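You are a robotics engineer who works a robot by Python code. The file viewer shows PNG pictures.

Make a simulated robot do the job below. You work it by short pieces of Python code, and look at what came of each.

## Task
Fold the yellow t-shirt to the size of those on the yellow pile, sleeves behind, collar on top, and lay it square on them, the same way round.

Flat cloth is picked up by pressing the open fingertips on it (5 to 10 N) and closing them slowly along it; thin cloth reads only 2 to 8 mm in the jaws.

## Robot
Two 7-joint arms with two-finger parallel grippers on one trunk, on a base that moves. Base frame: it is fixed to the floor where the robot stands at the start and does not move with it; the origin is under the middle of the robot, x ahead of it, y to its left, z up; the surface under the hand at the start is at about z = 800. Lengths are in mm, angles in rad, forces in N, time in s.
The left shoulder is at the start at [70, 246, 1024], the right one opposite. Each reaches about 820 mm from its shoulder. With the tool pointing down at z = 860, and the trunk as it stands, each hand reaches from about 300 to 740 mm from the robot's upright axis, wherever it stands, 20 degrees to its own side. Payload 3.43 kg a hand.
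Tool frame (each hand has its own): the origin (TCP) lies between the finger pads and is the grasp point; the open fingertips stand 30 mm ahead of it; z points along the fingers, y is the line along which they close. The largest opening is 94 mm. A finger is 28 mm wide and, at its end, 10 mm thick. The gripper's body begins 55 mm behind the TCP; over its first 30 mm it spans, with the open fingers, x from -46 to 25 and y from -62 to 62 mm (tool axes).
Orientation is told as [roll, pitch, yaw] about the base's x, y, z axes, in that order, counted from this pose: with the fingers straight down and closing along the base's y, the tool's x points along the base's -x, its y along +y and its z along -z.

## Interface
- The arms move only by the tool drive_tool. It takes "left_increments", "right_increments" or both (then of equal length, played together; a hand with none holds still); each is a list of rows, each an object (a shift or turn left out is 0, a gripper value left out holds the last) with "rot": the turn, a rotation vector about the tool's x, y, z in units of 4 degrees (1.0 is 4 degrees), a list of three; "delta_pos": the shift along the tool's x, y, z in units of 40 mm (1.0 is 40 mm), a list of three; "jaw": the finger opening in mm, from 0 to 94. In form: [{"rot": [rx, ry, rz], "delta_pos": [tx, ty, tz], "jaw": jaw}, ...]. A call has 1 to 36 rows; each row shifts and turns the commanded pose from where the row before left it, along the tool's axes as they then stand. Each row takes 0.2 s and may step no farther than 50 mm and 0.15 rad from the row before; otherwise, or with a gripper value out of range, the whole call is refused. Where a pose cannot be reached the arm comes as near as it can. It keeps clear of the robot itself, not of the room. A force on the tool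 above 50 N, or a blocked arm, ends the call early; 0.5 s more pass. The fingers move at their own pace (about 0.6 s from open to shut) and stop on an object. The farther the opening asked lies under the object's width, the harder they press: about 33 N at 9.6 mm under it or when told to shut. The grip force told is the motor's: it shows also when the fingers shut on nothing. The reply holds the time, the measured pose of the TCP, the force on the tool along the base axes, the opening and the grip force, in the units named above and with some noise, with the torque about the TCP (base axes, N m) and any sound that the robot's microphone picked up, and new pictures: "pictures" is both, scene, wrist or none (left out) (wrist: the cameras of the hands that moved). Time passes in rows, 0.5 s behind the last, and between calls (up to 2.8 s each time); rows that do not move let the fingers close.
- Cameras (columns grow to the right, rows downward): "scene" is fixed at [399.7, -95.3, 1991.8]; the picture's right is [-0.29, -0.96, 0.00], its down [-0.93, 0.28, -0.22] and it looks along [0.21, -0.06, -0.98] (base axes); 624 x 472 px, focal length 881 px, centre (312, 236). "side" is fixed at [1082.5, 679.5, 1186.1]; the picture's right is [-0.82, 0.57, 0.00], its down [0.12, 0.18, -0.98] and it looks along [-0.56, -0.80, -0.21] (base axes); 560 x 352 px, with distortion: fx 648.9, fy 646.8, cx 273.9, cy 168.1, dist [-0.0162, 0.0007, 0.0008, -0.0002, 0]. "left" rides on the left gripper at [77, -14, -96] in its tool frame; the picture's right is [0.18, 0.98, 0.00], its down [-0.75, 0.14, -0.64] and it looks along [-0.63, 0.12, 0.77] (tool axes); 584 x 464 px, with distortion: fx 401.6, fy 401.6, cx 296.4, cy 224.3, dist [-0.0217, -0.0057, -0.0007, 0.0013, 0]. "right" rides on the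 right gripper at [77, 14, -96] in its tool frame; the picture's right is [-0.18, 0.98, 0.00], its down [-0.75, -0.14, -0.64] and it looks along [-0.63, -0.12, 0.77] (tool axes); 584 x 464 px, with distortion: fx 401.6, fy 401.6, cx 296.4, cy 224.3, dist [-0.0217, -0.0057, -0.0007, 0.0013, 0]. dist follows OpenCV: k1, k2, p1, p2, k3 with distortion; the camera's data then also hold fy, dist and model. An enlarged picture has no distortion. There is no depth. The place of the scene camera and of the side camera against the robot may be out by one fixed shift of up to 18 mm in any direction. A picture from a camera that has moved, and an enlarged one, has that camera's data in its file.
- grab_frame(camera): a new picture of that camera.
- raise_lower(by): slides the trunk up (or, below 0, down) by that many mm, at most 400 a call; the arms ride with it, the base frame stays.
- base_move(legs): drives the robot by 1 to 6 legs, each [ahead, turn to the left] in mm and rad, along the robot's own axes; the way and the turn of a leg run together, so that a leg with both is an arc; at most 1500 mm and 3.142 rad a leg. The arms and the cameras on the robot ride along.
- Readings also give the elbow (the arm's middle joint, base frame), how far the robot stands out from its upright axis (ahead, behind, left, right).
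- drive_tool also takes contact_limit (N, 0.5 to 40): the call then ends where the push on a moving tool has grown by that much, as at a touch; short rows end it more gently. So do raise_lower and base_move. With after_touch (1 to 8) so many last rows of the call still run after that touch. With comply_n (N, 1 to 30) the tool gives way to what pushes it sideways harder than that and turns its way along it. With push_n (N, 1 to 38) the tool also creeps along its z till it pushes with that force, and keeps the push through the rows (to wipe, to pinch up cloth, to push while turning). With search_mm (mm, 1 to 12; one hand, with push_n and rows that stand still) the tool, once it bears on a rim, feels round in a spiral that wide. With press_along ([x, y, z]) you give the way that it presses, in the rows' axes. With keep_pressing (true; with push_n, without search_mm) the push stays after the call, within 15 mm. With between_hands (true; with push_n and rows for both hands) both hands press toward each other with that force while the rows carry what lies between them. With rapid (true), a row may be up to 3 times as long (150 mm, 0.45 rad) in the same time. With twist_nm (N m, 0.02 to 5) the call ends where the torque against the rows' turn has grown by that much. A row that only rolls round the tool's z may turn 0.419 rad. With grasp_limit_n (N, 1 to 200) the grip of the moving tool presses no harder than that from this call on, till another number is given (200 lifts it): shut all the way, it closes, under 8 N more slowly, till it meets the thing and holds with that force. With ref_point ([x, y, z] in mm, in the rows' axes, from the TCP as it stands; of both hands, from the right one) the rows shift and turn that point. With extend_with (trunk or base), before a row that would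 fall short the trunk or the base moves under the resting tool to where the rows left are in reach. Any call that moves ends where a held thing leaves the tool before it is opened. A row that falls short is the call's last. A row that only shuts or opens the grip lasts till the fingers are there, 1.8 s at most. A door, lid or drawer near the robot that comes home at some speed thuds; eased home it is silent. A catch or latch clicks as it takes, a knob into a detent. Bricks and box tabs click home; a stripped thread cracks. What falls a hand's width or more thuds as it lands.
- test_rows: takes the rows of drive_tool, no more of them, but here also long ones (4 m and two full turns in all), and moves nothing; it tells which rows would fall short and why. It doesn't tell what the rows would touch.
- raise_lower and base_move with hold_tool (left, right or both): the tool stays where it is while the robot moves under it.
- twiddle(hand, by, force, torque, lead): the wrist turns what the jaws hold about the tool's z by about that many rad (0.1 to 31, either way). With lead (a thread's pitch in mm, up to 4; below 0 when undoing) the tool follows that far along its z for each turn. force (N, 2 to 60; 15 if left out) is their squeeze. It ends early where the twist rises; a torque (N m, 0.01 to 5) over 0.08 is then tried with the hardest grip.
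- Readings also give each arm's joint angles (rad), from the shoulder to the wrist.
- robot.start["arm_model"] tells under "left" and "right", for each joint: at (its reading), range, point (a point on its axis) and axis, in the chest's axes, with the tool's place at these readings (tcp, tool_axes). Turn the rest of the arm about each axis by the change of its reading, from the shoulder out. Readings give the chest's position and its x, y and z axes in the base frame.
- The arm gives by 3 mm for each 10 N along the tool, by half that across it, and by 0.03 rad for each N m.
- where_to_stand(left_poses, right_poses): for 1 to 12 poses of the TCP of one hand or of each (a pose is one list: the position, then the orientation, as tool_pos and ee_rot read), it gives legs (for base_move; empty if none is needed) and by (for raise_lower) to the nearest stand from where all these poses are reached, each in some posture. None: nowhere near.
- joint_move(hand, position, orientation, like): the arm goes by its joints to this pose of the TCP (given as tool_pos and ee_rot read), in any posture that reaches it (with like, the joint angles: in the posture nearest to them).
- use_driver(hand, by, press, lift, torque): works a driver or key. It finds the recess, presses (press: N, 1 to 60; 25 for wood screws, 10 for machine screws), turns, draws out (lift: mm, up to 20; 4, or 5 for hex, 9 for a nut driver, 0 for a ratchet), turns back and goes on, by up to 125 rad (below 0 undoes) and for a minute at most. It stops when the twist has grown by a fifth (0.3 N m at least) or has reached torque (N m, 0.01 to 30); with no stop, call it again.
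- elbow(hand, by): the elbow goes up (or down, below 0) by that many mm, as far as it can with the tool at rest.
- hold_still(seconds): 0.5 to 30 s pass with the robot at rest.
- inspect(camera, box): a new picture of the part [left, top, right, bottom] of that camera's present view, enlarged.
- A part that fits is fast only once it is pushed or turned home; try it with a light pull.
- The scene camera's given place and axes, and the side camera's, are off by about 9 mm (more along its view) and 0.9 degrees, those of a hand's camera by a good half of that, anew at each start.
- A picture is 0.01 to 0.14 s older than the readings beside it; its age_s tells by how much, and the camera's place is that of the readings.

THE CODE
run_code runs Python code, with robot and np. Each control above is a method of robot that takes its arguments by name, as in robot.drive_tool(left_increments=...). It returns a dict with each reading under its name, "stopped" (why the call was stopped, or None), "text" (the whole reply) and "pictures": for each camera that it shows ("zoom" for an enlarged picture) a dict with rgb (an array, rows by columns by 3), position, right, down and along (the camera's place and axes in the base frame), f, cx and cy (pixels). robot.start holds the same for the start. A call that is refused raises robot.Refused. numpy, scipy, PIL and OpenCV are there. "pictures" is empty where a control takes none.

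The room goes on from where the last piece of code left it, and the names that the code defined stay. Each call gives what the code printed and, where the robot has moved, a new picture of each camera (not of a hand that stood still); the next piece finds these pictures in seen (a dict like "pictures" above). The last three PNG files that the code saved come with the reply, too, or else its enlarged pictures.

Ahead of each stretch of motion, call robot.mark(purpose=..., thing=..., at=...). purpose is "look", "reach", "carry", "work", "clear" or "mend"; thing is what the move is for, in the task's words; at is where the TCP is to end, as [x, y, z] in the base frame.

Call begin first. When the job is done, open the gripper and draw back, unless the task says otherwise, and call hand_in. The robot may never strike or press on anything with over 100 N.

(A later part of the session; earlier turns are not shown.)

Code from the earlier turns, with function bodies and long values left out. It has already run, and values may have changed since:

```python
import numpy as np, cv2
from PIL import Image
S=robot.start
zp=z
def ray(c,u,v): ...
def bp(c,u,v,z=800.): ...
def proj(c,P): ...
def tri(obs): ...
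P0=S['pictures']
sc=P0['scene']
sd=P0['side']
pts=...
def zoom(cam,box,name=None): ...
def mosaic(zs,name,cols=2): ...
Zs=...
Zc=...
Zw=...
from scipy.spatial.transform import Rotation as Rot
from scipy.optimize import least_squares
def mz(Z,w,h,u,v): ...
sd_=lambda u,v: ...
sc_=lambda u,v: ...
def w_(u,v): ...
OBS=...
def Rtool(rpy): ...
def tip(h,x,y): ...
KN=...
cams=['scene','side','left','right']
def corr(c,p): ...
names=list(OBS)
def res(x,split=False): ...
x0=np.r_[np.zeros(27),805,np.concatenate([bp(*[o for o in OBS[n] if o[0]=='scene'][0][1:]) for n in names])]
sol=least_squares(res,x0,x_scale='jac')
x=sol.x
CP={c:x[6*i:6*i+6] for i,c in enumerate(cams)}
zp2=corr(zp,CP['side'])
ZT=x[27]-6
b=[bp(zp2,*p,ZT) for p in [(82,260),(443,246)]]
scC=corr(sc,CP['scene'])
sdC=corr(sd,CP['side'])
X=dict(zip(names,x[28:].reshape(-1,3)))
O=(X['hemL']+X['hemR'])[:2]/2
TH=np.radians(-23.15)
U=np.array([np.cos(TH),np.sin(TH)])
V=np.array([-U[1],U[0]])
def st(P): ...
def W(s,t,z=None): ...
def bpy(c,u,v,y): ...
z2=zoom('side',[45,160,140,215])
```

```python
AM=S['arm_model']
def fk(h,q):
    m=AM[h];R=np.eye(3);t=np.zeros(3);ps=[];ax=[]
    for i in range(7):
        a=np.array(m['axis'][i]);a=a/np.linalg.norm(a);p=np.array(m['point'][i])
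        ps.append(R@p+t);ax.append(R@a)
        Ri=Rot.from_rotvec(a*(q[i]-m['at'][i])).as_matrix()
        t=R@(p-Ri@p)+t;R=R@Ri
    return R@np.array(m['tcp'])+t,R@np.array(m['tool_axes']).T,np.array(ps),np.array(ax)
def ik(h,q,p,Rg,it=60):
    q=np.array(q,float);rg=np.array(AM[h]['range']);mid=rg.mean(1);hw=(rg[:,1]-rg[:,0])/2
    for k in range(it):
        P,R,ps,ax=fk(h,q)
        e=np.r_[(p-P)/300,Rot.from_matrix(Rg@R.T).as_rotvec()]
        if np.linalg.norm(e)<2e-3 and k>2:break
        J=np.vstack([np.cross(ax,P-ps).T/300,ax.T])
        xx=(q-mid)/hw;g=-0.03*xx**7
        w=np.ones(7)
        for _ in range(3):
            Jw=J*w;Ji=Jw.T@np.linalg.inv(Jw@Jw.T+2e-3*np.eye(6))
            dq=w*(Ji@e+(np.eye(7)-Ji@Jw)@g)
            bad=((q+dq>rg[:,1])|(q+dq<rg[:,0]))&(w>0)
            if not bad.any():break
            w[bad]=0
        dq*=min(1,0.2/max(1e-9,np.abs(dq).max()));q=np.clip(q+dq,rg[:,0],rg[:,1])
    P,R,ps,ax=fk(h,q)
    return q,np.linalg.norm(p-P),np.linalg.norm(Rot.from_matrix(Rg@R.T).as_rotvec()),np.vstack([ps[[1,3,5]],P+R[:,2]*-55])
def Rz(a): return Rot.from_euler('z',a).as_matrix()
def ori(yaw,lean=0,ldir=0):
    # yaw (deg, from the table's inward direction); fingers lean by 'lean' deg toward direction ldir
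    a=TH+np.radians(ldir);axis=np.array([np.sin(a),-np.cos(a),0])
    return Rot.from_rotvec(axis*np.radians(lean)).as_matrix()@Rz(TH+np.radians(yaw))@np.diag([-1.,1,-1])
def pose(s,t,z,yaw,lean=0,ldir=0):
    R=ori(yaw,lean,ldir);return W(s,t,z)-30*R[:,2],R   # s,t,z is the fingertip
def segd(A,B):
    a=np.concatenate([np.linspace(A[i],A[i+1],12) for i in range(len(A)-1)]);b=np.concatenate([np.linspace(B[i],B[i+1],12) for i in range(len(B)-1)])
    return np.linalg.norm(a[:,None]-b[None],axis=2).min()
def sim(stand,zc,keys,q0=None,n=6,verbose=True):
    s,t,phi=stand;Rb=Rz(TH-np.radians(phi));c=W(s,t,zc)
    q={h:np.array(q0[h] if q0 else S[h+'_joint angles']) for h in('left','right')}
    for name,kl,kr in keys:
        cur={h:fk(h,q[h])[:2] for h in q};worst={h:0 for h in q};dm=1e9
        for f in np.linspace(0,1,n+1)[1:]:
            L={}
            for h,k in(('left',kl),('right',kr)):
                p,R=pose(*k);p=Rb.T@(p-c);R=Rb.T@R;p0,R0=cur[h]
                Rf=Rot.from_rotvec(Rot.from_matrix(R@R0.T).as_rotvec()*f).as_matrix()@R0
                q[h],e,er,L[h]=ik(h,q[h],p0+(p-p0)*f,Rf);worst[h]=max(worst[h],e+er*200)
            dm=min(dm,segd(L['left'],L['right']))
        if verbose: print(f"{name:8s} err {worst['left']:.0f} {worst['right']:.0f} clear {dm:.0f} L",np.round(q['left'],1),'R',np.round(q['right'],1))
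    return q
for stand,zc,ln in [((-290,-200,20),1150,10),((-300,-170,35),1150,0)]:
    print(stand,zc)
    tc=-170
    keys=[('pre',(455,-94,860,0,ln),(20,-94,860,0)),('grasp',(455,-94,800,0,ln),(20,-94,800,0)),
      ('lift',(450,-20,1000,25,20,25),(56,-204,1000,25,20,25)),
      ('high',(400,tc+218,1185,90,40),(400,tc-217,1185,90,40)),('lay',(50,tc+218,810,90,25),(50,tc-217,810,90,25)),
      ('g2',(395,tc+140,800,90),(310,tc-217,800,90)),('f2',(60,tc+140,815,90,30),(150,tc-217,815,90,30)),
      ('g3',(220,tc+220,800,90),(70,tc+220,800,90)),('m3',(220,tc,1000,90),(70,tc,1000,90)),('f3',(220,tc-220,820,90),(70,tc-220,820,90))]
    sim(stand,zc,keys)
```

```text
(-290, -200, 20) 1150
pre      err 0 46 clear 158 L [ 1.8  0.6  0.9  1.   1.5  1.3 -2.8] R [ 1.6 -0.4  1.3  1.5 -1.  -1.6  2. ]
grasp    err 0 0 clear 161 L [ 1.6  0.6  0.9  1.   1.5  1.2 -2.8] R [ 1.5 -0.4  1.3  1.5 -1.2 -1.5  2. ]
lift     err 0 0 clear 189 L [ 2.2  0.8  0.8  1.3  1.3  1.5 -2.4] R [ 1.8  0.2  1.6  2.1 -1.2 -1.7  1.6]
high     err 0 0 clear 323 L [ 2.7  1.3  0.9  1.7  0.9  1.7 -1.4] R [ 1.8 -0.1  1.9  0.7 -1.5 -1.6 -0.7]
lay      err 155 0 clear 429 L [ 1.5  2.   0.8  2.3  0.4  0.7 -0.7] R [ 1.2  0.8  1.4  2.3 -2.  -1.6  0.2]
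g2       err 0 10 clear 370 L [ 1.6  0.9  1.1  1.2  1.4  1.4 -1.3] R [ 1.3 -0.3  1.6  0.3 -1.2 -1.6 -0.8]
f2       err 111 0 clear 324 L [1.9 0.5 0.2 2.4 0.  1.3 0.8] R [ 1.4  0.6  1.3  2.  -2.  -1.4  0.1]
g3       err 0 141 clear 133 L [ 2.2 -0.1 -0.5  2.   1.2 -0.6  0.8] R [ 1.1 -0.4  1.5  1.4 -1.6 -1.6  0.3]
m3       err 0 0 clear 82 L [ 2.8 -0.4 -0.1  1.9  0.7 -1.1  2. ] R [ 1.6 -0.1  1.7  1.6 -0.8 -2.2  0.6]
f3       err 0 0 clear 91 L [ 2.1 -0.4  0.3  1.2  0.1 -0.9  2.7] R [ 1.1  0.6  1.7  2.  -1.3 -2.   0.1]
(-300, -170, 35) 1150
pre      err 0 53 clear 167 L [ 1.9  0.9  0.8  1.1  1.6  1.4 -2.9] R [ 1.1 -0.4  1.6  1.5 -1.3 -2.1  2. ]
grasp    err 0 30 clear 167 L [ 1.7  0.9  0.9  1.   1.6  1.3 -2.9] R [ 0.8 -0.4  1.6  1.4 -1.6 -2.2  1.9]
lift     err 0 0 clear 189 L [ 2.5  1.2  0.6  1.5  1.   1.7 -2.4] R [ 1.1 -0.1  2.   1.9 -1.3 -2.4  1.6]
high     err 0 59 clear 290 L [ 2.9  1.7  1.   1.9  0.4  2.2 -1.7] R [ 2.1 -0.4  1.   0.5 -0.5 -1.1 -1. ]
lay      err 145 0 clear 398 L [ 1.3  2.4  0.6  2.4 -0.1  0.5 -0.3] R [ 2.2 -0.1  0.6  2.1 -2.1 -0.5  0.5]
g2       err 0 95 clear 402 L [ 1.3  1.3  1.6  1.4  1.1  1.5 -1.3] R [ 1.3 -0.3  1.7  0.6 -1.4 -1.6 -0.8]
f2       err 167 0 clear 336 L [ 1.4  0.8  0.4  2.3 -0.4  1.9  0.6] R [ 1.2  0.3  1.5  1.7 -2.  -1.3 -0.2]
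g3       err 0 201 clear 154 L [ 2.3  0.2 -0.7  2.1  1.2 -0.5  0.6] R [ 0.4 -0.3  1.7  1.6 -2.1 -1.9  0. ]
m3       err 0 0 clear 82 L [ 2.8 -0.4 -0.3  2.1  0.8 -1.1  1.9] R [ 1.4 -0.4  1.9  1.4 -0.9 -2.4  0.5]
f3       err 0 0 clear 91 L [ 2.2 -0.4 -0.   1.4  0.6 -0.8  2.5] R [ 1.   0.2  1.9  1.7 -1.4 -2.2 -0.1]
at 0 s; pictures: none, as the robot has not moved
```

```python
def rpy(R): return Rot.from_matrix(R@np.diag([-1.,1,-1])).as_euler('xyz')
def plist(k):
    p,R=pose(*k);return [float(a) for a in np.r_[p,rpy(R)]]
r=robot.where_to_stand(left_poses=[plist((455,-94,800,0))],right_poses=[plist((20,-94,800,0))]);print(r['text'])
r=robot.where_to_stand(left_poses=[plist((455,-94,800,0))]);print(r['text'])
# the same pair as seen from the planned stand
def as_from(stand,k,dz=0):
    s,t,phi=stand;Rb=Rz(TH-np.radians(phi));p,R=pose(*k);p=Rb.T@(p-W(s,t,dz));return [float(a) for a in np.r_[p,rpy(Rb.T@R)]]
for stand in[(-290,-112,27),(-310,-112,30)]:
    a,b_=as_from(stand,(455,-94,800,0)),as_from(stand,(20,-94,800,0));print(np.round(a,2),np.round(b_,2))
    print(robot.where_to_stand(left_poses=[a],right_poses=[b_])['text'])
    q=sim(stand,1124,[('pre',(455,-94,860,0),(20,-94,860,0)),('grasp',(455,-94,800,0),(20,-94,800,0)),
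      ('lift',(450,-40,1000,25,20,25),(56,-224,1000,25,20,25)),('lift2',(420,-60,1185,63,35,27),(222,-448,1185,63,35,27))],n=12)
stand=(-290,-112,0);tc=-112
q=sim(stand,1124,[('high',(400,tc+218,1185,90,40),(400,tc-217,1185,90,40)),('lay',(50,tc+218,810,90,20),(50,tc-217,810,90,20)),
      ('g2',(395,tc+140,800,90),(310,tc-217,800,90)),('f2',(60,tc+140,815,90,30),(150,tc-217,815,90,30)),
      ('g3',(220,tc+220,800,90),(70,tc+220,800,90)),('m3',(220,tc,1000,90),(70,tc,1000,90)),('f3',(220,tc-220,820,90),(70,tc-220,820,90))],q0=q)
```

```text
legs: [[0.0, -0.244], [309.2, 0.0], [0.0, -0.803]]
by: 200.0
legs: [[0.0, -0.785], [424.3, 0.0], [0.0, 0.524]]
by: 0.0
[655.6 354.3 830.    0.    0.    0.5] [268.  156.8 830.    0.    0.    0.5]
legs: [[0.0, 0.785], [106.1, 0.0], [0.0, -1.047]]
by: 200.0
pre      err 0 57 clear 178 L [ 1.8  0.5  0.9  0.8  1.6  1.6 -3. ] R [ 2.3 -0.4  1.1  1.7 -0.6 -1.   1.5]
grasp    err 0 0 clear 179 L [ 1.6  0.5  1.   0.7  1.6  1.5 -3. ] R [ 2.  -0.4  1.1  1.7 -0.9 -1.1  1.6]
lift     err 0 0 clear 205 L [ 2.2  0.8  0.8  1.3  1.3  1.6 -2.3] R [ 2.2  0.4  1.3  2.1 -1.  -1.2  1.1]
lift2    err 0 0 clear 365 L [ 2.5  0.6  0.8  1.4  1.1  1.9 -1.7] R [ 2.   0.6  1.6  1.3 -0.7 -1.6 -0.3]
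[653.5 398.1 830.    0.    0.    0.5] [276.8 180.6 830.    0.    0.    0.5]
legs: [[0.0, 0.785], [106.1, 0.0], [0.0, -1.047]]
by: 200.0
pre      err 15 55 clear 176 L [ 1.8  0.6  0.9  0.9  1.6  1.5 -2.9] R [ 2.1 -0.4  1.2  1.6 -0.7 -1.2  1.5]
grasp    err 5 0 clear 176 L [ 1.6  0.6  1.   0.7  1.6  1.5 -3. ] R [ 1.9 -0.4  1.1  1.6 -0.9 -1.2  1.6]
lift     err 0 0 clear 197 L [ 2.2  0.8  0.8  1.3  1.2  1.6 -2.3] R [ 2.1  0.3  1.4  2.  -1.  -1.3  1.1]
lift2    err 0 0 clear 360 L [ 2.5  0.7  0.8  1.3  1.   1.9 -1.8] R [ 1.9  0.4  1.8  1.1 -0.8 -1.7 -0.3]
high     err 0 0 clear 403 L [ 2.2  0.6  1.3  1.3  1.2  1.5 -1.3] R [ 2.   0.7  1.6  1.3 -1.2 -1.7 -0.4]
lay      err 71 71 clear 414 L [ 2.3  0.6  0.3  2.4  0.9  0.8 -0. ] R [ 1.9  1.   0.8  2.4 -1.8 -1.3  0.3]
g2       err 6 0 clear 366 L [ 1.5 -0.1  0.8  0.2  1.9  1.6 -1.8] R [ 1.7  0.5  1.   1.3 -0.9 -1.4 -0.6]
f2       err 60 0 clear 329 L [ 2.3 -0.   0.5  2.4  0.7  0.8  0.8] R [ 2.   1.1  0.7  2.4 -2.1 -1.2  0.3]
g3       err 1 0 clear 120 L [ 2.2  0.4  0.4  1.7  2.   0.9 -1.1] R [ 1.4 -0.4  1.4  1.1 -1.1 -1.7  0.5]
m3       err 0 0 clear 113 L [ 2.4  0.   0.8  1.4  2.2  1.4 -1.1] R [ 1.9  0.4  1.6  2.  -0.6 -1.9  0.6]
f3       err 48 0 clear 117 L [ 1.4 -0.4  1.5  0.8  1.   1.7 -0.9] R [ 1.4  1.2  1.5  2.3 -1.3 -1.7  0.1]
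at 0 s; pictures: scene, side
```

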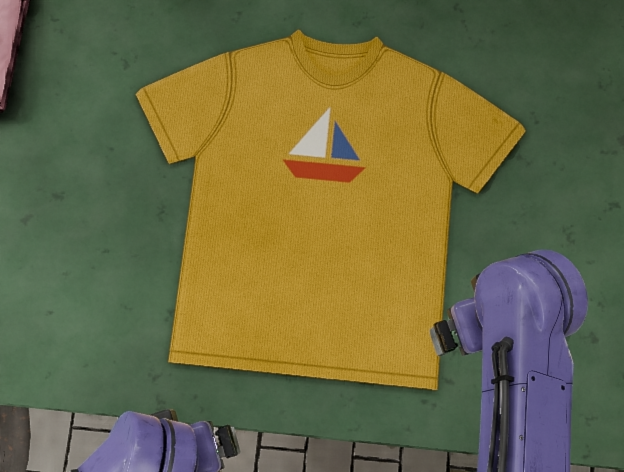

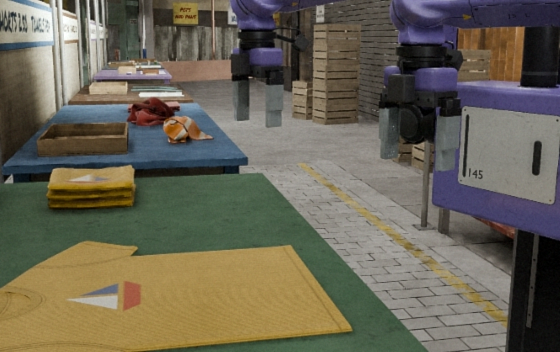

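```python
cur=S
def meas(h,r=None):
    r=r or cur
    return np.array(r[h+'_tool_pos'],float),Rtool(r[h+'_ee_rot'])
def rows_from(p,R,poses,jaws=None):
    out=[]
    for i,(p1,R1) in enumerate(poses):
        d={'delta_pos':[float(a) for a in R.T@(p1-p)/40],'rot':[float(a) for a in np.degrees(Rot.from_matrix(R.T@R1).as_rotvec())/4]}
        if jaws is not None and jaws[i] is not None: d['jaw']=float(jaws[i])
        out.append(d);p,R=p1,R1
    return out
def rel(stand,k,dz):
    s,t,phi=stand;Rb=Rz(TH-np.radians(phi));p,R=pose(*k);return Rb.T@(p-W(s,t,dz)),Rb.T@R
def vtest(items):
    L=[rel(s,kl,dz) for s,dz,kl,kr in items];R=[rel(s,kr,dz) for s,dz,kl,kr in items]
    return robot.test_rows(left_increments=rows_from(*meas('left'),L),right_increments=rows_from(*meas('right'),R))
for stand,dz in[((-290,-112,27),100),((-270,-112,27),150),((-250,-112,27),200),((-250,-70,30),150),((-230,-100,20),150)]:
    r=vtest([(stand,dz,(455,-94,880,0),(20,-94,880,0)),(stand,dz,(455,-94,800,0),(20,-94,800,0))])
    print(stand,dz,r['text'],'\n')
print(r.keys())
```

```text
(-290, -112, 27) 100 right hand would fall short: row 1, 2 (row 1: the arm would meet the robot's body; short by 546.0 mm and 0.454 rad; another posture of the arm reaches the last pose; with extend_with the robot looks for a place from which the rows are in reach) 

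(-270, -112, 27) 150 right hand would fall short: row 1, 2 (row 1: the arm would meet the robot's body; short by 570.0 mm and 0.471 rad; another posture of the arm reaches the last pose; with extend_with the robot looks for a place from which the rows are in reach) 

(-250, -112, 27) 200 right hand would fall short: row 1, 2 (row 1: the arm would meet the robot's body; short by 598.0 mm and 0.471 rad; another posture of the arm reaches the last pose; with extend_with the robot looks for a place from which the rows are in reach) 

(-250, -70, 30) 150 right hand would fall short: row 1, 2 (row 1: the arm would meet the robot's body; short by 546.0 mm and 0.524 rad; another posture of the arm reaches the last pose; with extend_with the robot looks for a place from which the rows are in reach) 

(-230, -100, 20) 150 right hand would fall short: row 1, 2 (row 1: the arm would meet the robot's body; short by 535.0 mm and 0.349 rad; another posture of the arm reaches the last pose; with extend_with the robot looks for a place from which the rows are in reach) 

dict_keys(['stopped', 'text', 'right hand would fall short', 'pictures'])
at 0 s; pictures: scene, side
```

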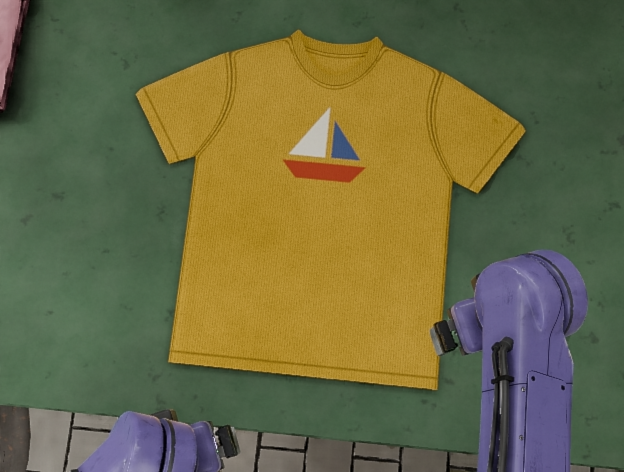

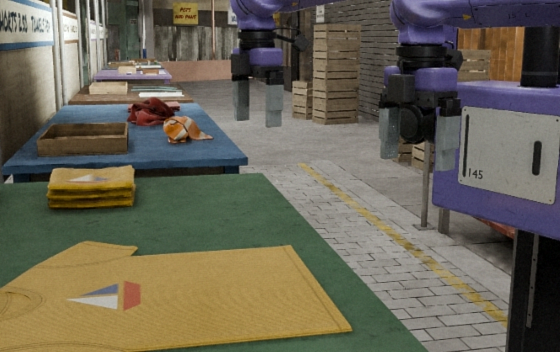

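```python
for a in (0.035,0.3,0.6,2.2,2.4,2.51):
    q=np.array(AM['left']['at']);q[3]=a;ps=fk('left',q)[2];print(a,np.linalg.norm(ps[5]-ps[1]))
stand=(-275,-112,27)
rng=np.random.default_rng(0)
p,R=rel(stand,(20,-94,890,0),1174)
rg=np.array(AM['right']['range']);sols=[]
for i in range(60):
    q,e,er,L=ik('right',rng.uniform(rg[:,0],rg[:,1]),p,R,150)
    if e<2 and er<.01: sols.append((np.round(q,1),L[1].round()))
for q,e in sorted(sols,key=lambda a:a[0][0]): print(q,e)
```

```text
0.035 624.871490939441
0.3 625.817500088123
0.6 613.723371449445
2.2 338.2095082447925
2.4 284.42142211910266
2.51 253.72713793194035
[ 1.  -0.2  1.7  1.8  0.2  2.3 -2.7] [ 312. -172. -143.]
[ 1.2 -0.1  1.6  1.8 -1.2 -2.2  2.2] [ 328. -174. -113.]
[ 1.7 -0.2  1.3  1.8  1.2  1.5 -2.1] [ 345. -158.   36.]
[ 1.7 -0.2  1.3  1.8 -1.  -1.5  1.9] [ 344. -157.   40.]
[ 1.8 -0.2  1.3  1.8  1.4  1.4 -2.1] [ 338. -151.   60.]
[ 2.  -0.3  1.2  1.8 -0.9 -1.2  1.7] [ 315. -132.  108.]
[ 2.2 -0.4  1.1  1.8 -0.7 -1.   1.6] [ 290. -116.  138.]
[ 2.2 -0.4  1.1  1.8 -0.7 -1.   1.5] [ 279. -109.  148.]
[ 2.2 -0.4  1.1  1.8 -0.7 -1.   1.6] [ 291. -116.  137.]
at 0 s; pictures: none, as the robot has not moved
```

```python
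def show(r):
    global cur
    cur=r
    for h in('left','right'):
        p,R=meas(h,r);tp=st(p+30*R[:,2])
        print(h,'tip',tp,'F',np.array(r[h+'_contact_force']),'gap',r[h+'_finger_gap'],'gf',r[h+'_finger_force'],'q',[round(a,2) for a in r[h+'_joint angles']])
    b=r['robot x, y, heading'];print('t',r['clock'],'base',st(b[:2]),'phi',round(np.degrees(TH-b[2]),1),'chest z',r['chest position'][2],'stopped',r['stopped'])
robot.mark(purpose='reach',thing='yellow t-shirt',at=[float(a) for a in W(455,-94,830)])
r=robot.raise_lower(by=170);show(r)
r=robot.base_move(legs=[[202,float(np.radians(-50))]]);show(r);print(r['text'])
```

```text
left tip [-109.2  114.3 1181. ] F [ 0.2 -0.3  0.3] gap 94.0 gf 0.0 q [2.42, 0.47, 1.22, 1.75, 1.71, 1.87, -2.61]
right tip [  61.7 -196.2 1201.7] F [ 0.   0.  -0.3] gap 94.0 gf 0.1 q [2.96, -0.33, -0.39, 1.74, 0.87, -1.64, 0.06]
t 2.6 base [-472.  -107.1] phi -23.0 chest z 1193.6 stopped None
left tip [ 125.3 -245.7 1182.7] F [-0.4 -0.1  0.5] gap 94.0 gf 0.1 q [2.42, 0.47, 1.22, 1.75, 1.71, 1.88, -2.61]
right tip [  -2.2 -576.3 1203.3] F [-0.1  0.4  0. ] gap 94.0 gf 0.0 q [2.96, -0.33, -0.39, 1.74, 0.87, -1.64, 0.06]
t 5.4 base [-271.4 -111.4] phi 26.6 chest z 1193.6 stopped None
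clock: 5.4
left_tool_pos: [493.6, -362.6, 1212.7]
left_ee_rot: [-0.002, 0.0, -0.869]
left_contact_force: [-0.4, -0.1, 0.5]
left_moment: [0.03, -0.06, 0.0]
left_finger_gap: 94.0
left_finger_force: 0.1
left_joint angles: [2.421, 0.473, 1.22, 1.747, 1.714, 1.878, -2.613]
left_elbow: [613.1, -50.0, 1390.0]
right_tool_pos: [246.4, -616.5, 1233.3]
right_ee_rot: [0.0, 0.0, -0.869]
right_contact_force: [-0.1, 0.4, 0.0]
right_moment: [-0.04, -0.03, -0.01]
right_finger_gap: 94.0
right_finger_force: 0.0
right_joint angles: [2.96, -0.33, -0.393, 1.737, 0.873, -1.642, 0.061]
right_elbow: [148.0, -300.0, 1462.0]
trunk travel left (down, up): [-774.0, 66.0]
robot x, y, heading: [181.6, -83.2, -0.868]
stands out: [500.0, 270.0, 420.0, 350.0]
chest position: [177.4, -80.9, 1193.6]
chest axes: [[0.6443, -0.7648, 0.0011], [0.7648, 0.6443, -0.0006], [-0.0002, 0.0012, 1.0]]
at 5 s; pictures: scene, right, left, side
```

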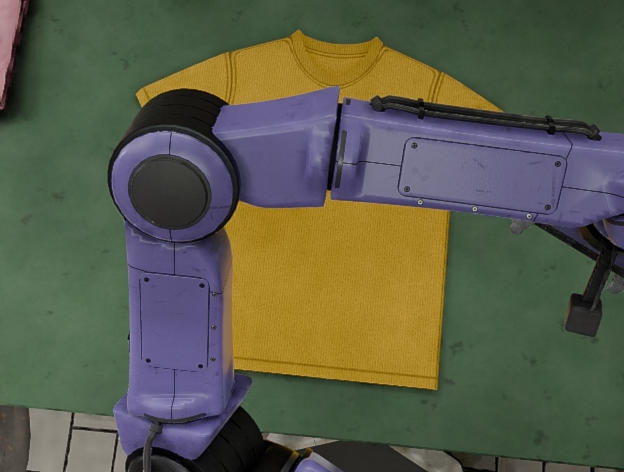

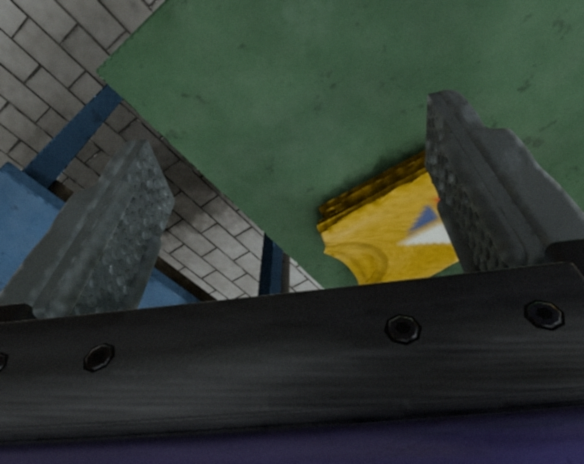

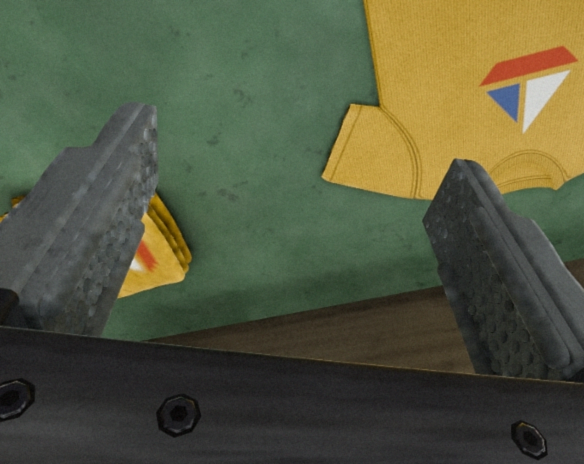

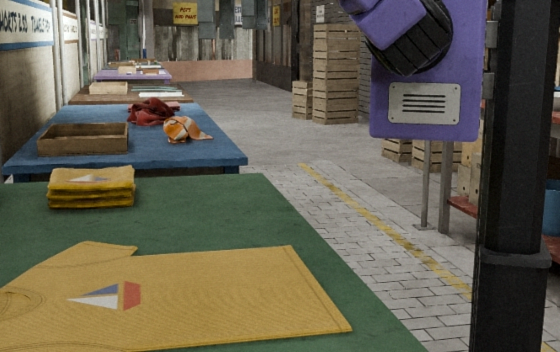

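```python
Z2=[zoom('right',[300,140,500,299]),zoom('left',[70,170,240,305]),zoom('left',[310,70,470,197]),zoom('left',[450,30,584,137])]
print(mosaic(Z2,'a'))
seen1=dict(seen)
```

```text
(584, 462)
at 5 s; pictures: a.png
```

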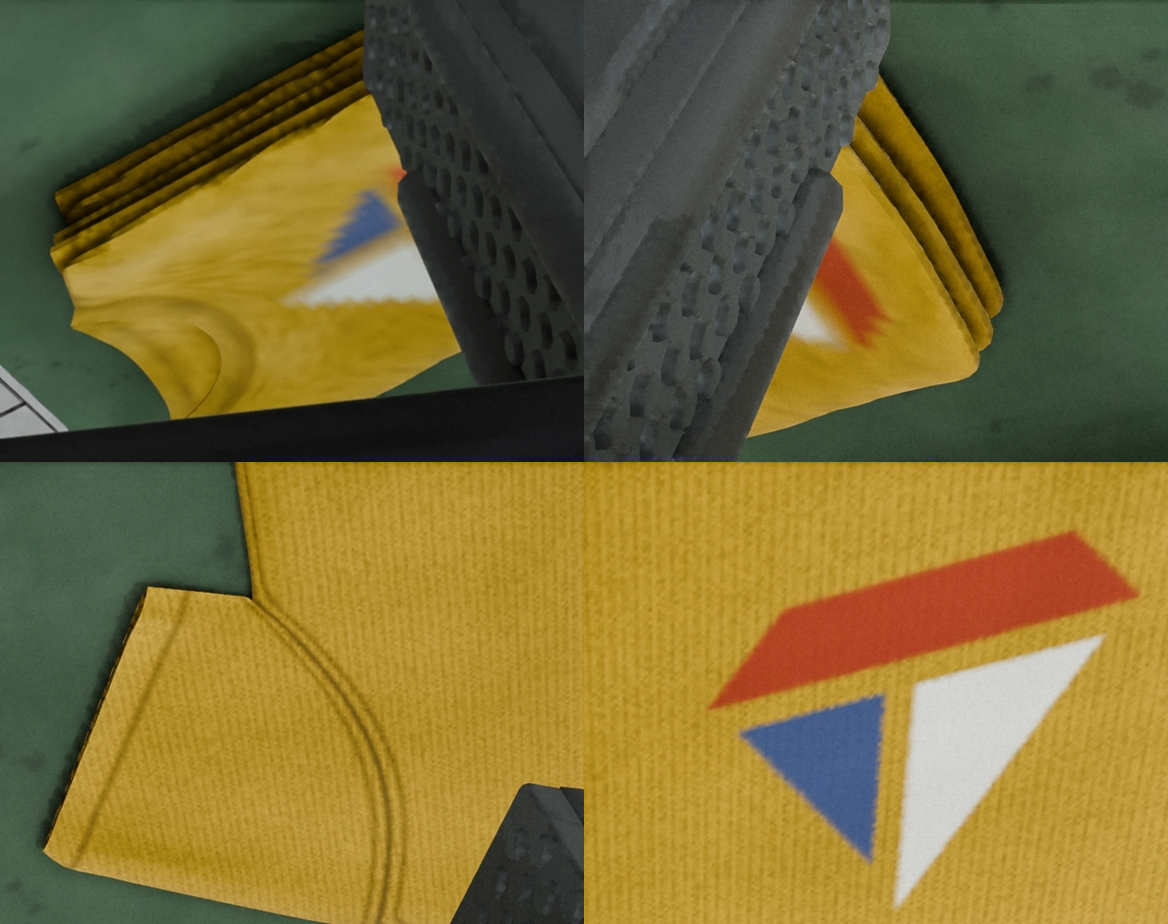

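```python
def corr(c,p):
    B=np.stack([c['right'],c['down'],c['along']],1).astype(float)
    R=B@Rot.from_rotvec(p[3:]).as_matrix();d=dict(c)
    d['position']=np.array(c['position'])+B@p[:3]
    d['right'],d['down'],d['along']=R.T
    return d
def w2(u,v):
    i=int(v//462)*2+int(u//584); return (['right','left','left','left'][i],)+mz(Z2,584,462,u,v)
for n,p in dict(pitR=(251,597),slRlo=(148,587),slRhi=(43,851),hullL=(1140,595),hullR=(707,710),hullbL=(1074,530),hullbR=(783,610),wL=(1106,634),wR=(916,684),bL=(885,693),bR=(739,733),top=(896,910)).items(): OBS[n].append(w2(*p))
def res(x):
    cp={c:x[6*i:6*i+6] for i,c in enumerate(cams)}; zt=x[27]; X=x[28:].reshape(-1,3)
    r=[]
    for n,P in zip(names,X):
        for cn,c,u,v in OBS[n]: r+=list((proj(corr(c,cp[cn]),P)[0]-(u,v))/2)
        r.append((P[2]-zt)/(0.7 if n[:2] in('hu','wL','wR','bL','bR','to') else 3))
    for P,(cn,c,u,v) in KN: r+=list((proj(corr(c,cp[cn]),P)[0]-(u,v))/3)
    for c in cams:
        k=1 if c in('scene','side') else .55
        r+=list(cp[c][:3]/(9 if k==1 else 3))+list(cp[c][3:]/(0.009*k))
    r+=list(x[24:27]); r.append((zt-806)/8)
    return np.array(r)
x0=x.copy();x0[:27]=0
sol=least_squares(res,x0,x_scale='jac');x=sol.x
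print(sol.cost,np.abs(sol.fun).max())
CP={c:x[6*i:6*i+6] for i,c in enumerate(cams)}
for c in cams: print(c,CP[c][:3],np.degrees(CP[c][3:]).round(2))
print('zt',x[27]);X=dict(zip(names,x[28:].reshape(-1,3)))
for n in names: print(n,st(X[n]))
def C(cn,c): return corr(c,CP[cn])
zr,zl,zpc=C('right',Z2[0]),C('left',Z2[1]),C('side',zp)
P,e=tri([(zr,281,304),(zpc,270,104)]);print('sailtip',st(P),e)
P,e=tri([(zl,977-584,372),(zpc,77,160)]);print('far fold corner',st(P),e)
P,e=tri([(zr,64,268),(zpc,438,69)]);print('near collar corner',st(P),e)
for z in(850,860):
  print(z,'R',[st(bp(zr,*p,z)) for p in[(52,245),(64,268),(70,325),(175,420),(365,85),(460,352),(255,345)]])
  print(z,'L',[st(bp(zl,p[0]-584,p[1],z)) for p in[(977,372),(750,436),(850,145)]])
print([st(bp(zr,*p,803)) for p in[(55,193),(363,28)]],[st(bp(zl,p[0]-584,p[1],805)) for p in[(1003,300),(882,78)]])
print([st(bp(C('left',seen1['left']),*p,797)) for p in[(150,340),(440,287)]])
```

```text
16.305011940292978 2.526374856704708
scene [-10.1  -0.1  -8.6] [ 0.1 -0.3  0.4]
side [-2.7 -4.4 -2.6] [ 0.6 -0.4  0.1]
left [ 1.4 -1.4  7.6] [ 0.1 -0.  -0. ]
right [ 3.2  2.9 -0. ] [-0.1  0.2 -0.5]
zt 805.898592551982
hemL [  0.7 184.2 803.2]
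hemR [   1.5 -179.5  804.1]
pitL [292.1 185.  807.2]
slLlo [277.3 221.  807.8]
pitR [ 293.7 -180.9  803.5]
slRlo [ 278.9 -216.2  805.2]
slRhi [ 377.4 -278.4  805.2]
hullL [299.7  62.3 806. ]
hullR [300.1 -56.5 805.9]
hullbL [275.3  41.4 806. ]
hullbR [275.8 -35.5 805.7]
wL [308.7  54.4 806. ]
wR [308.9   2.5 806.1]
bL [309.4  -6.  805.9]
bR [309.9 -47.3 805.8]
top [385.1   2.6 806. ]
sailtip [ 387.9 -663.9  857.3] [np.float64(1.4355806163252802), np.float64(1.4355806163255842)]
far fold corner [ 475.5 -537.3  857.5] [np.float64(0.05299564662683474), np.float64(0.05299564662678039)]
near collar corner [ 294.9 -746.   856.8] [np.float64(1.0071845950560319), np.float64(1.0071845950558884)]
850 R [array([ 283.7, -745.4,  850. ]), array([ 301.3, -749.6,  850. ]), array([ 339.3, -771.5,  850. ]), array([ 445.9, -765.3,  850. ]), array([ 290.8, -565.6,  850. ]), array([ 493.9, -600.2,  850. ]), array([ 417.1, -693.9,  850. ])]
850 L [array([ 482.6, -542.6,  850. ]), array([ 494.8, -676.9,  850. ]), array([ 338.3, -530.7,  850. ])]
860 R [array([ 276.5, -740.9,  860. ]), array([ 293.7, -745. ,  860. ]), array([ 331. , -766.4,  860. ]), array([ 435.4, -760.3,  860. ]), array([ 283.5, -564.9,  860. ]), array([ 482.4, -598.7,  860. ]), array([ 407.2, -690.5,  860. ])]
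860 L [array([ 473.2, -535.6,  860. ]), array([ 485.1, -666.9,  860. ]), array([ 332. , -523.9,  860. ])]
[array([ 286.3, -743. ,  803. ]), array([ 292.8, -555.3,  803. ])] [array([ 479. , -536.8,  805. ]), array([ 336.2, -527.9,  805. ])]
[array([ 691.2, -740.6,  797. ]), array([ 685.6, -122.4,  797. ])]
at 5 s; pictures: none, as the robot has not moved
```

```python
from scipy.interpolate import CubicSpline, PchipInterpolator
def curve(h,keys,start=None):
    # keys: fingertip poses (s,t,z,yaw,lean,ldir); gives f(u), u in 0..1, keys evenly spaced
    p0,R0=start or meas(h);ps=[p0+30*R0[:,2]];Rs=[R0]
    for k in keys:
        p,R=pose(*k) if not isinstance(k[0],np.ndarray) else k
        ps.append(p+30*R[:,2]);Rs.append(R)
    u=np.linspace(0,1,len(ps));Rm=Rs[len(Rs)//2]
    rv=[Rot.from_matrix(R@Rm.T).as_rotvec() for R in Rs]
    fp=PchipInterpolator(u,ps);fr=PchipInterpolator(u,rv)
    def f(a):
        R=Rot.from_rotvec(fr(a)).as_matrix()@Rm;return fp(a)-30*R[:,2],R
    return f
def timed(fs,v=40,w=0.12,ramp=3,nmin=2):
    uu=np.linspace(0,1,201);d=np.zeros(200)
    for f in fs.values():
        P=[f(a) for a in uu]
        d=np.maximum(d,[max(np.linalg.norm(P[i+1][0]-P[i][0])/v,np.linalg.norm(Rot.from_matrix(P[i][1].T@P[i+1][1]).as_rotvec())/w) for i in range(200)])
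    L=np.r_[0,np.cumsum(d+1e-9)];n=nmin
    while True:
        i=np.arange(n);sp=np.minimum(1,np.minimum(i+.6,n-i-.4)/ramp)
        if sp.sum()>=L[-1]:break
        n+=1
    return np.interp(np.cumsum(sp)/sp.sum()*L[-1],L,uu)
def plan(fs,jaw={},**kw):
    us=timed(fs,**kw);out={}
    for h,f in fs.items():
        J=None
        if h in jaw:
            J=[None]*len(us);a,val=jaw[h];J[min(len(us)-1,int(a*len(us)))]=val
        out[h+'_increments']=rows_from(*meas(h),[f(a) for a in us],J)
    return out
def go(fs,jaw={},opts={},test=True,**kw):
    pl=plan(fs,jaw,**kw);n=len(next(iter(pl.values())))
    if test:
        t=robot.test_rows(**pl)
        if 'short' in t['text'] and any('would fall short' in k for k in t): print('NOT RUN',n,t['text']);return None
    r=robot.drive_tool(**pl,**opts);print('rows',n);show(r);return r
TF=-92.5
robot.mark(purpose='reach',thing='yellow t-shirt, shoulder',at=[float(a) for a in W(455,TF,860)])
r=go({'left':curve('left',[(380,-110,980,-6),(455,TF,835,0)])},jaw={'left':(.3,50)},v=45)
if r:
    k=plist((21,TF,865,0))
    robot.mark(purpose='reach',thing='yellow t-shirt, hem',at=k[:3])
    r=robot.joint_move(hand='right',position=k[:3],orientation=k[3:],like=[1.6,-0.15,1.35,1.8,-1.05,-1.6,1.9]);show(r)
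```

```text
rows 15
left tip [455.1 -92.6 834.3] F [ 0.1 -0.2  0.7] gap 50.0 gf 0.1 q [1.58, 0.53, 0.96, 0.8, 1.65, 1.36, -2.89]
right tip [  -1.4 -577.4 1202.6] F [0.3 0.  0.1] gap 94.0 gf 0.0 q [2.96, -0.33, -0.39, 1.74, 0.87, -1.64, 0.06]
t 9.0 base [-271.6 -111.4] phi 26.6 chest z 1193.6 stopped None
left tip [455.  -92.8 834.1] F [0.1 0.  0.5] gap 50.0 gf 0.0 q [1.58, 0.53, 0.96, 0.8, 1.64, 1.36, -2.89]
right tip [ 21.1 -92.2 864.9] F [-0.3 -0.5 -0.3] gap 94.0 gf 0.0 q [1.5, -0.19, 1.31, 1.73, -1.21, -1.6, 1.95]
t 12.0 base [-271.6 -111.4] phi 26.6 chest z 1193.1 stopped None
at 12 s; pictures: scene, right, left, side
```

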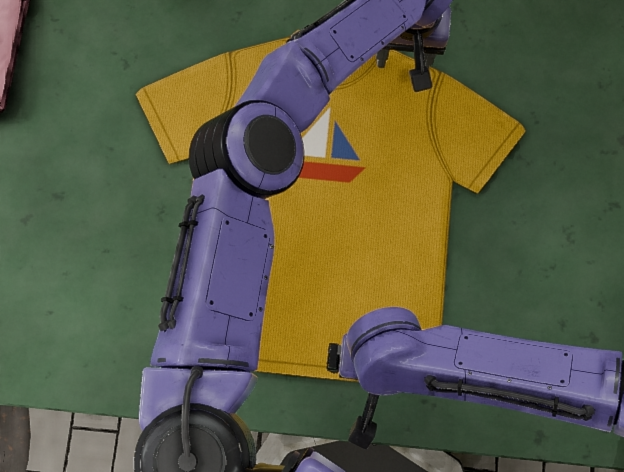

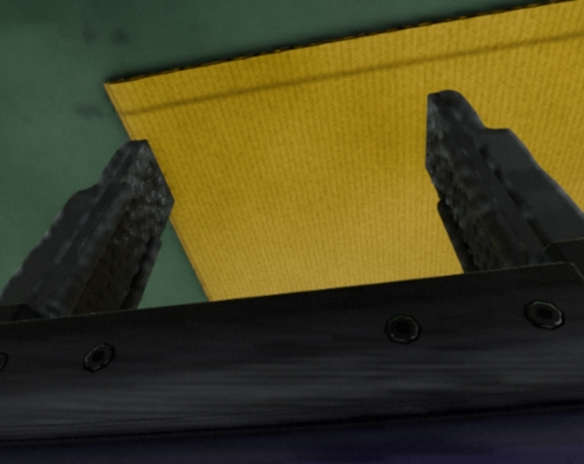

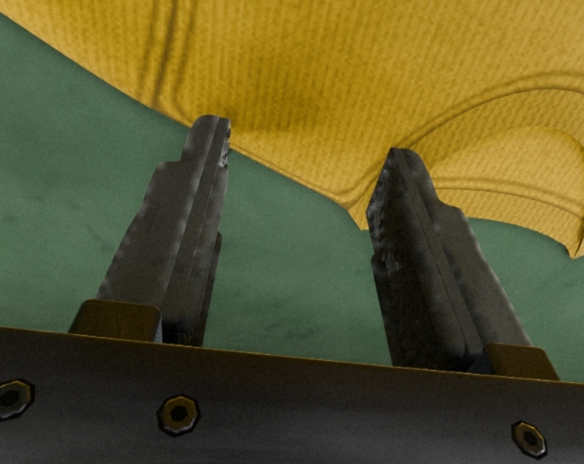

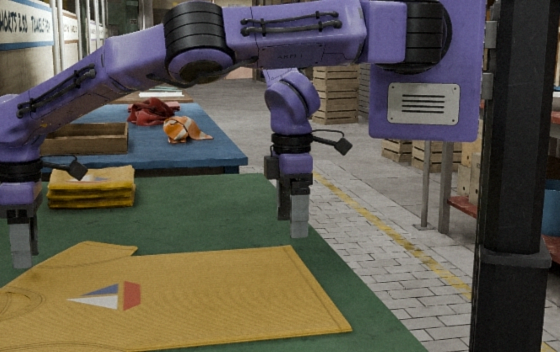

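```python
cl,cr=C('left',seen['left']),C('right',seen['right'])
for z in(802,806):
    print(z,'hemR',st(bp(cr,104,83,z)),'hem',st(bp(cr,550,4,z)),'side',st(bp(cr,207,300,z)))
    print(z,'colR',st(bp(cl,361,230,z)),'colL',st(bp(cl,575,259,z)),'neck',st(bp(cl,347,208,z)),'sh',st(bp(cl,160,111,z)))
for h,c,g in(('left',cl,25),('right',cr,47)):
    p,R=meas(h)
    print(h,[proj(c,p+R@np.array([a,b_,30]))[0] for a in(14,-14) for b_ in(-g,g)])
    print(h,'landing',[proj(c,np.r_[(p+R@np.array([0,b_,30]))[:2],805])[0] for b_ in(-25,0,25)])
```

```text
802 hemR [   1.4 -179.9  802. ] hem [  2.8  24.5 802. ] side [ 165.5 -182.   802. ]
802 colR [505.4 -49.1 802. ] colL [503.9  70.7 802. ] neck [493.2 -59.7 802. ] sh [ 459.4 -146.8  802. ]
806 hemR [   0.2 -177.7  806. ] hem [  1.6  22.4 806. ] side [ 160.9 -179.8  806. ]
806 colR [502.1 -50.6 806. ] colL [500.7  66.1 806. ] neck [490.3 -60.9 806. ] sh [ 457.4 -145.7  806. ]
left [array([224. , 115.9]), array([374. , 141.7]), array([218.5, 186.9]), array([351.4, 207. ])]
left landing [array([231.8, 116.6]), array([293.5, 127.1]), array([353.2, 137.5])]
right [array([151. , 143.3]), array([419.9,  98.9]), array([179.1, 204.7]), array([418.5, 170.1])]
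right landing [array([239.5, 101.5]), array([290. ,  92.7]), array([342.1,  83.7])]
at 12 s; pictures: none, as the robot has not moved
```

```python
TF=-90.5
robot.mark(purpose='reach',thing='yellow t-shirt',at=[float(a) for a in W(455,TF,831)])
r=go({'left':curve('left',[(455,TF,810,0)]),'right':curve('right',[(20,TF,810,0)])},jaw={'right':(0,50)},v=20,ramp=2)
def pinch(hands,g0,F=7,wait=5,step=4):
    rows=[{} for _ in range(wait)]+[{'jaw':float(g)} for g in np.arange(g0-step,11.9,-step)]+[{'jaw':0.},{},{}]
    rows=[dict(delta_pos=[0,0,0],**a) for a in rows]
    r=robot.drive_tool(**{h+'_increments':rows for h in hands},push_n=F);show(r);print(r['text'][-300:]);return r
robot.mark(purpose='work',thing='yellow t-shirt, pinch up',at=[float(a) for a in W(455,TF,831)])
r=pinch(['left','right'],50)
```

```text
rows 5
left tip [455.3 -91.2 810.3] F [ 0.1 -0.5  0.6] gap 50.0 gf 0.2 q [1.51, 0.5, 0.97, 0.73, 1.66, 1.33, -2.91]
right tip [ 20.5 -91.  809.8] F [-0.2  0.3  0.5] gap 49.7 gf 0.1 q [1.39, -0.22, 1.21, 1.66, -1.35, -1.51, 1.91]
t 13.6 base [-271.6 -111.4] phi 26.6 chest z 1193.6 stopped None
left tip [454.8 -91.3 802.2] F [-0.1  0.5  7.6] gap 6.2 gf 4.3 q [1.49, 0.49, 0.98, 0.7, 1.66, 1.32, -2.92]
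right tip [ 19.7 -90.5 803.3] F [ 1.1 -0.3  6.4] gap 4.3 gf 32.8 q [1.39, -0.23, 1.19, 1.64, -1.35, -1.48, 1.9]
t 32.8 base [-271.6 -111.4] phi 26.6 chest z 1193.6 stopped None
 turn about the tool's z of: [1.047, -4.887]
trunk travel left (down, up): [-774.0, 66.0]
robot x, y, heading: [181.5, -83.1, -0.868]
stands out: [690.0, 270.0, 430.0, 310.0]
chest position: [176.7, -81.5, 1193.6]
chest axes: [[0.6441, -0.765, 0.001], [0.765, 0.6441, 0.0003], [-0.0009, 0.0006, 1.0]]
at 33 s; pictures: scene, right, left, side
```

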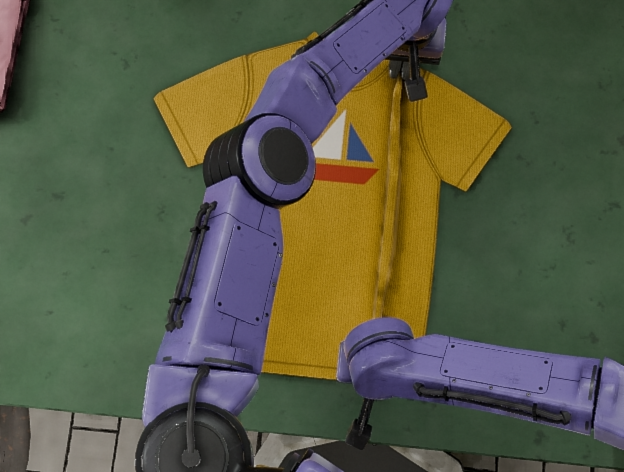

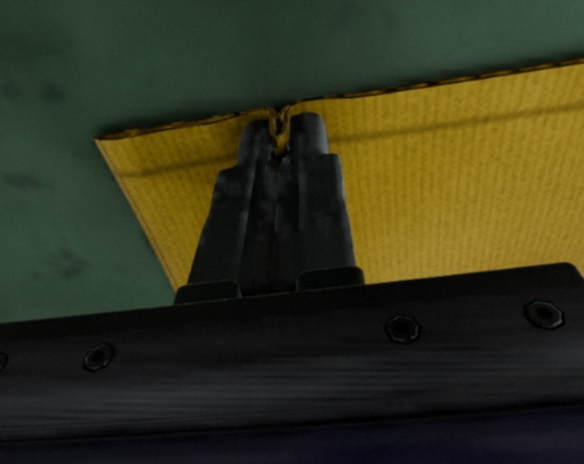

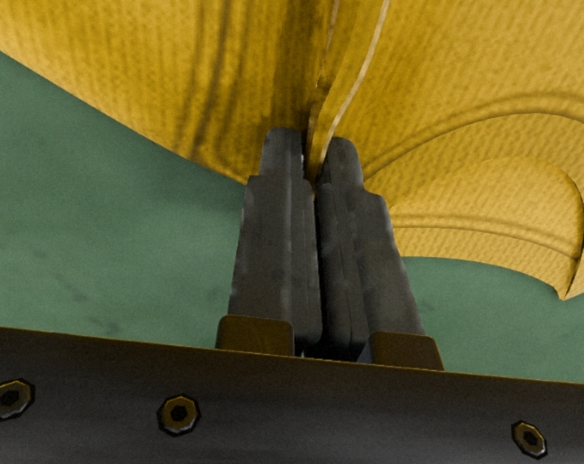

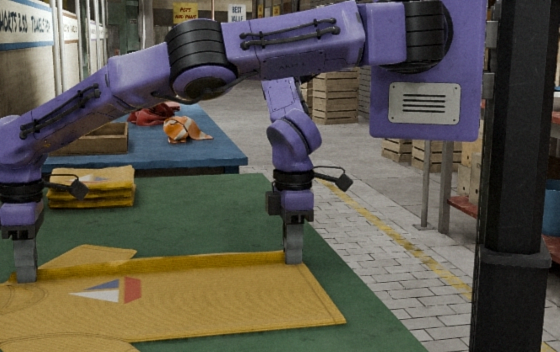

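```python
print(r['text'])
Z=[zoom('right',[230,80,340,167]),zoom('left',[250,80,400,199])];mosaic(Z,'a')
g=robot.grab_frame(camera='left');print(g['text'])
```

```text
clock: 32.8
left_tool_pos: [857.2, -350.1, 832.2]
left_ee_rot: [-0.002, -0.002, -0.407]
left_contact_force: [-0.1, 0.5, 7.6]
left_mean force: [0.04, 0.11, 6.55]
left_moment: [0.03, 0.08, 0.02]
left_finger_gap: 6.2
left_finger_force: 4.3
left_joint angles: [1.487, 0.487, 0.981, 0.696, 1.663, 1.321, -2.922]
left_elbow: [669.0, -107.0, 1155.0]
right_tool_pos: [457.4, -178.4, 833.3]
right_ee_rot: [0.002, -0.004, -0.403]
right_contact_force: [1.1, -0.3, 6.4]
right_mean force: [0.92, 0.09, 6.75]
right_moment: [0.06, -0.05, 0.02]
right_finger_gap: 4.3
right_finger_force: 32.8
right_joint angles: [1.391, -0.229, 1.192, 1.639, -1.351, -1.484, 1.897]
right_elbow: [279.0, -441.0, 1134.0]
left joints allow a turn about the tool's z of: [0.0, -5.934]
right joints allow a turn about the tool's z of: [1.047, -4.887]
trunk travel left (down, up): [-774.0, 66.0]
robot x, y, heading: [181.5, -83.1, -0.868]
stands out: [690.0, 270.0, 430.0, 310.0]
chest position: [176.7, -81.5, 1193.6]
chest axes: [[0.6441, -0.765, 0.001], [0.765, 0.6441, 0.0003], [-0.0009, 0.0006, 1.0]]
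taken
at 33 s; pictures: a.png
```

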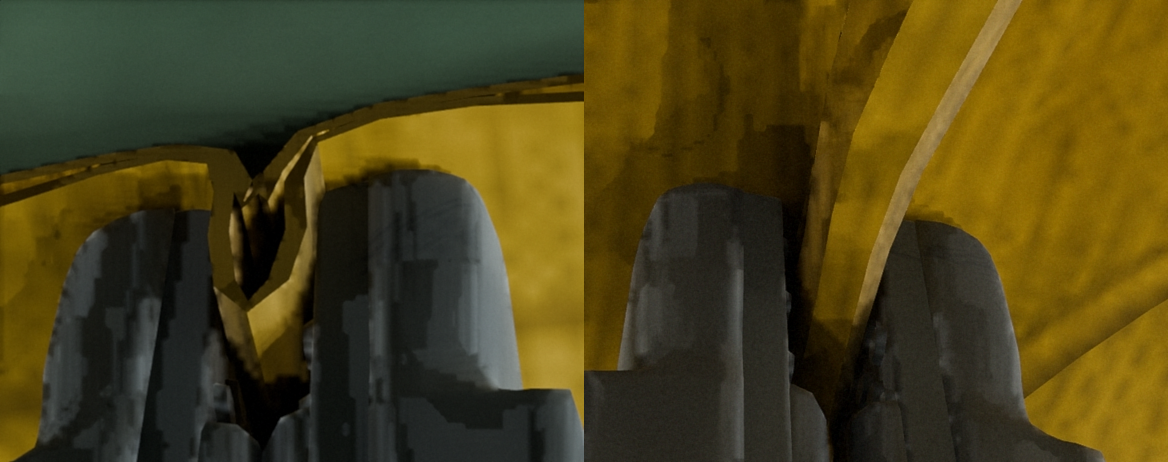

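```python
def pair(keys):
    # keys: (ms,mt,z,theta,dist,yaw,lean,ldir); first key is the present state
    K=PchipInterpolator(np.linspace(0,1,len(keys)),np.array(keys,float))
    def mk(h,sg):
        def raw(a):
            ms,mt,z,th,d,yaw,lean,ld=K(a);th=np.radians(th)
            return pose(ms+sg*d/2*np.cos(th),mt+sg*d/2*np.sin(th),z,yaw,lean,ld)
        p0,R0=meas(h);q0,Q0=raw(0);dp=p0-q0;dr=Rot.from_matrix(R0@Q0.T).as_rotvec()
        def f(a):
            p,R=raw(a);k=max(0,1-a*3);return p+dp*k,Rot.from_rotvec(dr*k).as_matrix()@R
        return f
    return {'left':mk('left',1),'right':mk('right',-1)}
robot.mark(purpose='work',thing='yellow t-shirt, lift and turn over',at=[float(a) for a in W(395,128,1215)])
fs=pair([(237.3,-91,802.7,0,435,0,0,90-90),(240,-82,900,1,436,1,0,0),(250,-72,1020,15,436,15,5,0),(305,-80,1140,50,436,50,18,0),(410,-90,1190,90,435,90,32,0)])
r=go(fs,v=32,w=0.1)
```

```text
NOT RUN 25 right hand would fall short: row 24, 25 (row 24: joint 2 at its end (1 is at the shoulder); short by 17.0 mm and 0.052 rad; no clear posture reaches the last pose from here; it does with the base 100.0 mm ahead and 0.0 to the left; it does with the tool turned by [-0.209, -0.489, 0.0] rad about the base axes; with extend_with the robot looks for a place from which the rows are in reach)
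at 33 s; pictures: scene, side
```

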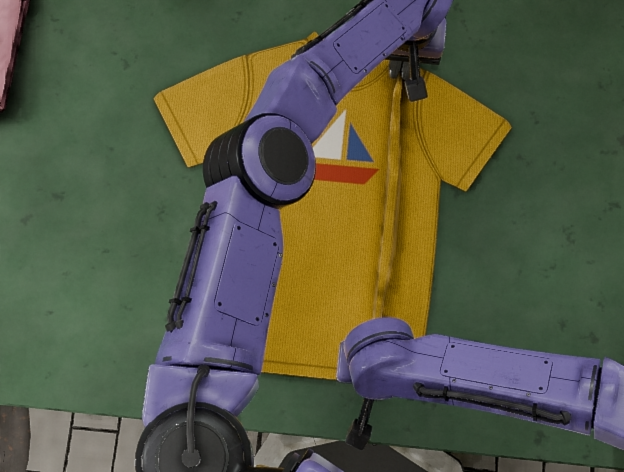

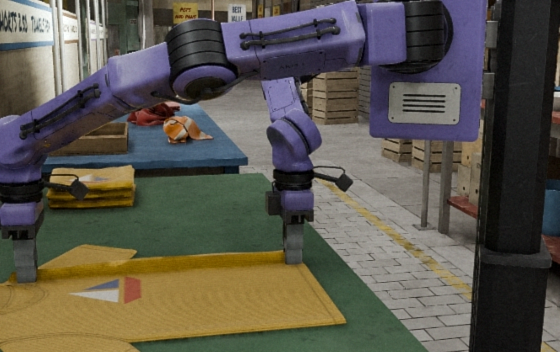

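```python
fs=pair([(237.3,-91,802.7,0,435,0,0,-90),(240,-85,900,1,436,1,0,-89),(250,-85,1020,15,436,15,3,-75),(305,-105,1140,50,436,50,15,-40),(400,-135,1190,90,435,90,35,0)])
r=go(fs,v=32,w=0.1)
```

```text
rows 25
left tip [ 402.    80.9 1186.7] F [ 0.3 -0.6 -1.5] gap 3.8 gf 32.1 q [2.73, 1.42, 0.83, 1.89, 0.78, 1.86, -1.32]
right tip [ 400.9 -351.4 1187.4] F [-1.  -0.1 -1. ] gap 4.3 gf 32.7 q [1.76, -0.29, 2.13, 0.4, -1.62, -1.59, -0.9]
t 38.5 base [-271.6 -111.4] phi 26.6 chest z 1193.1 stopped None
at 39 s; pictures: scene, right, left, side
```

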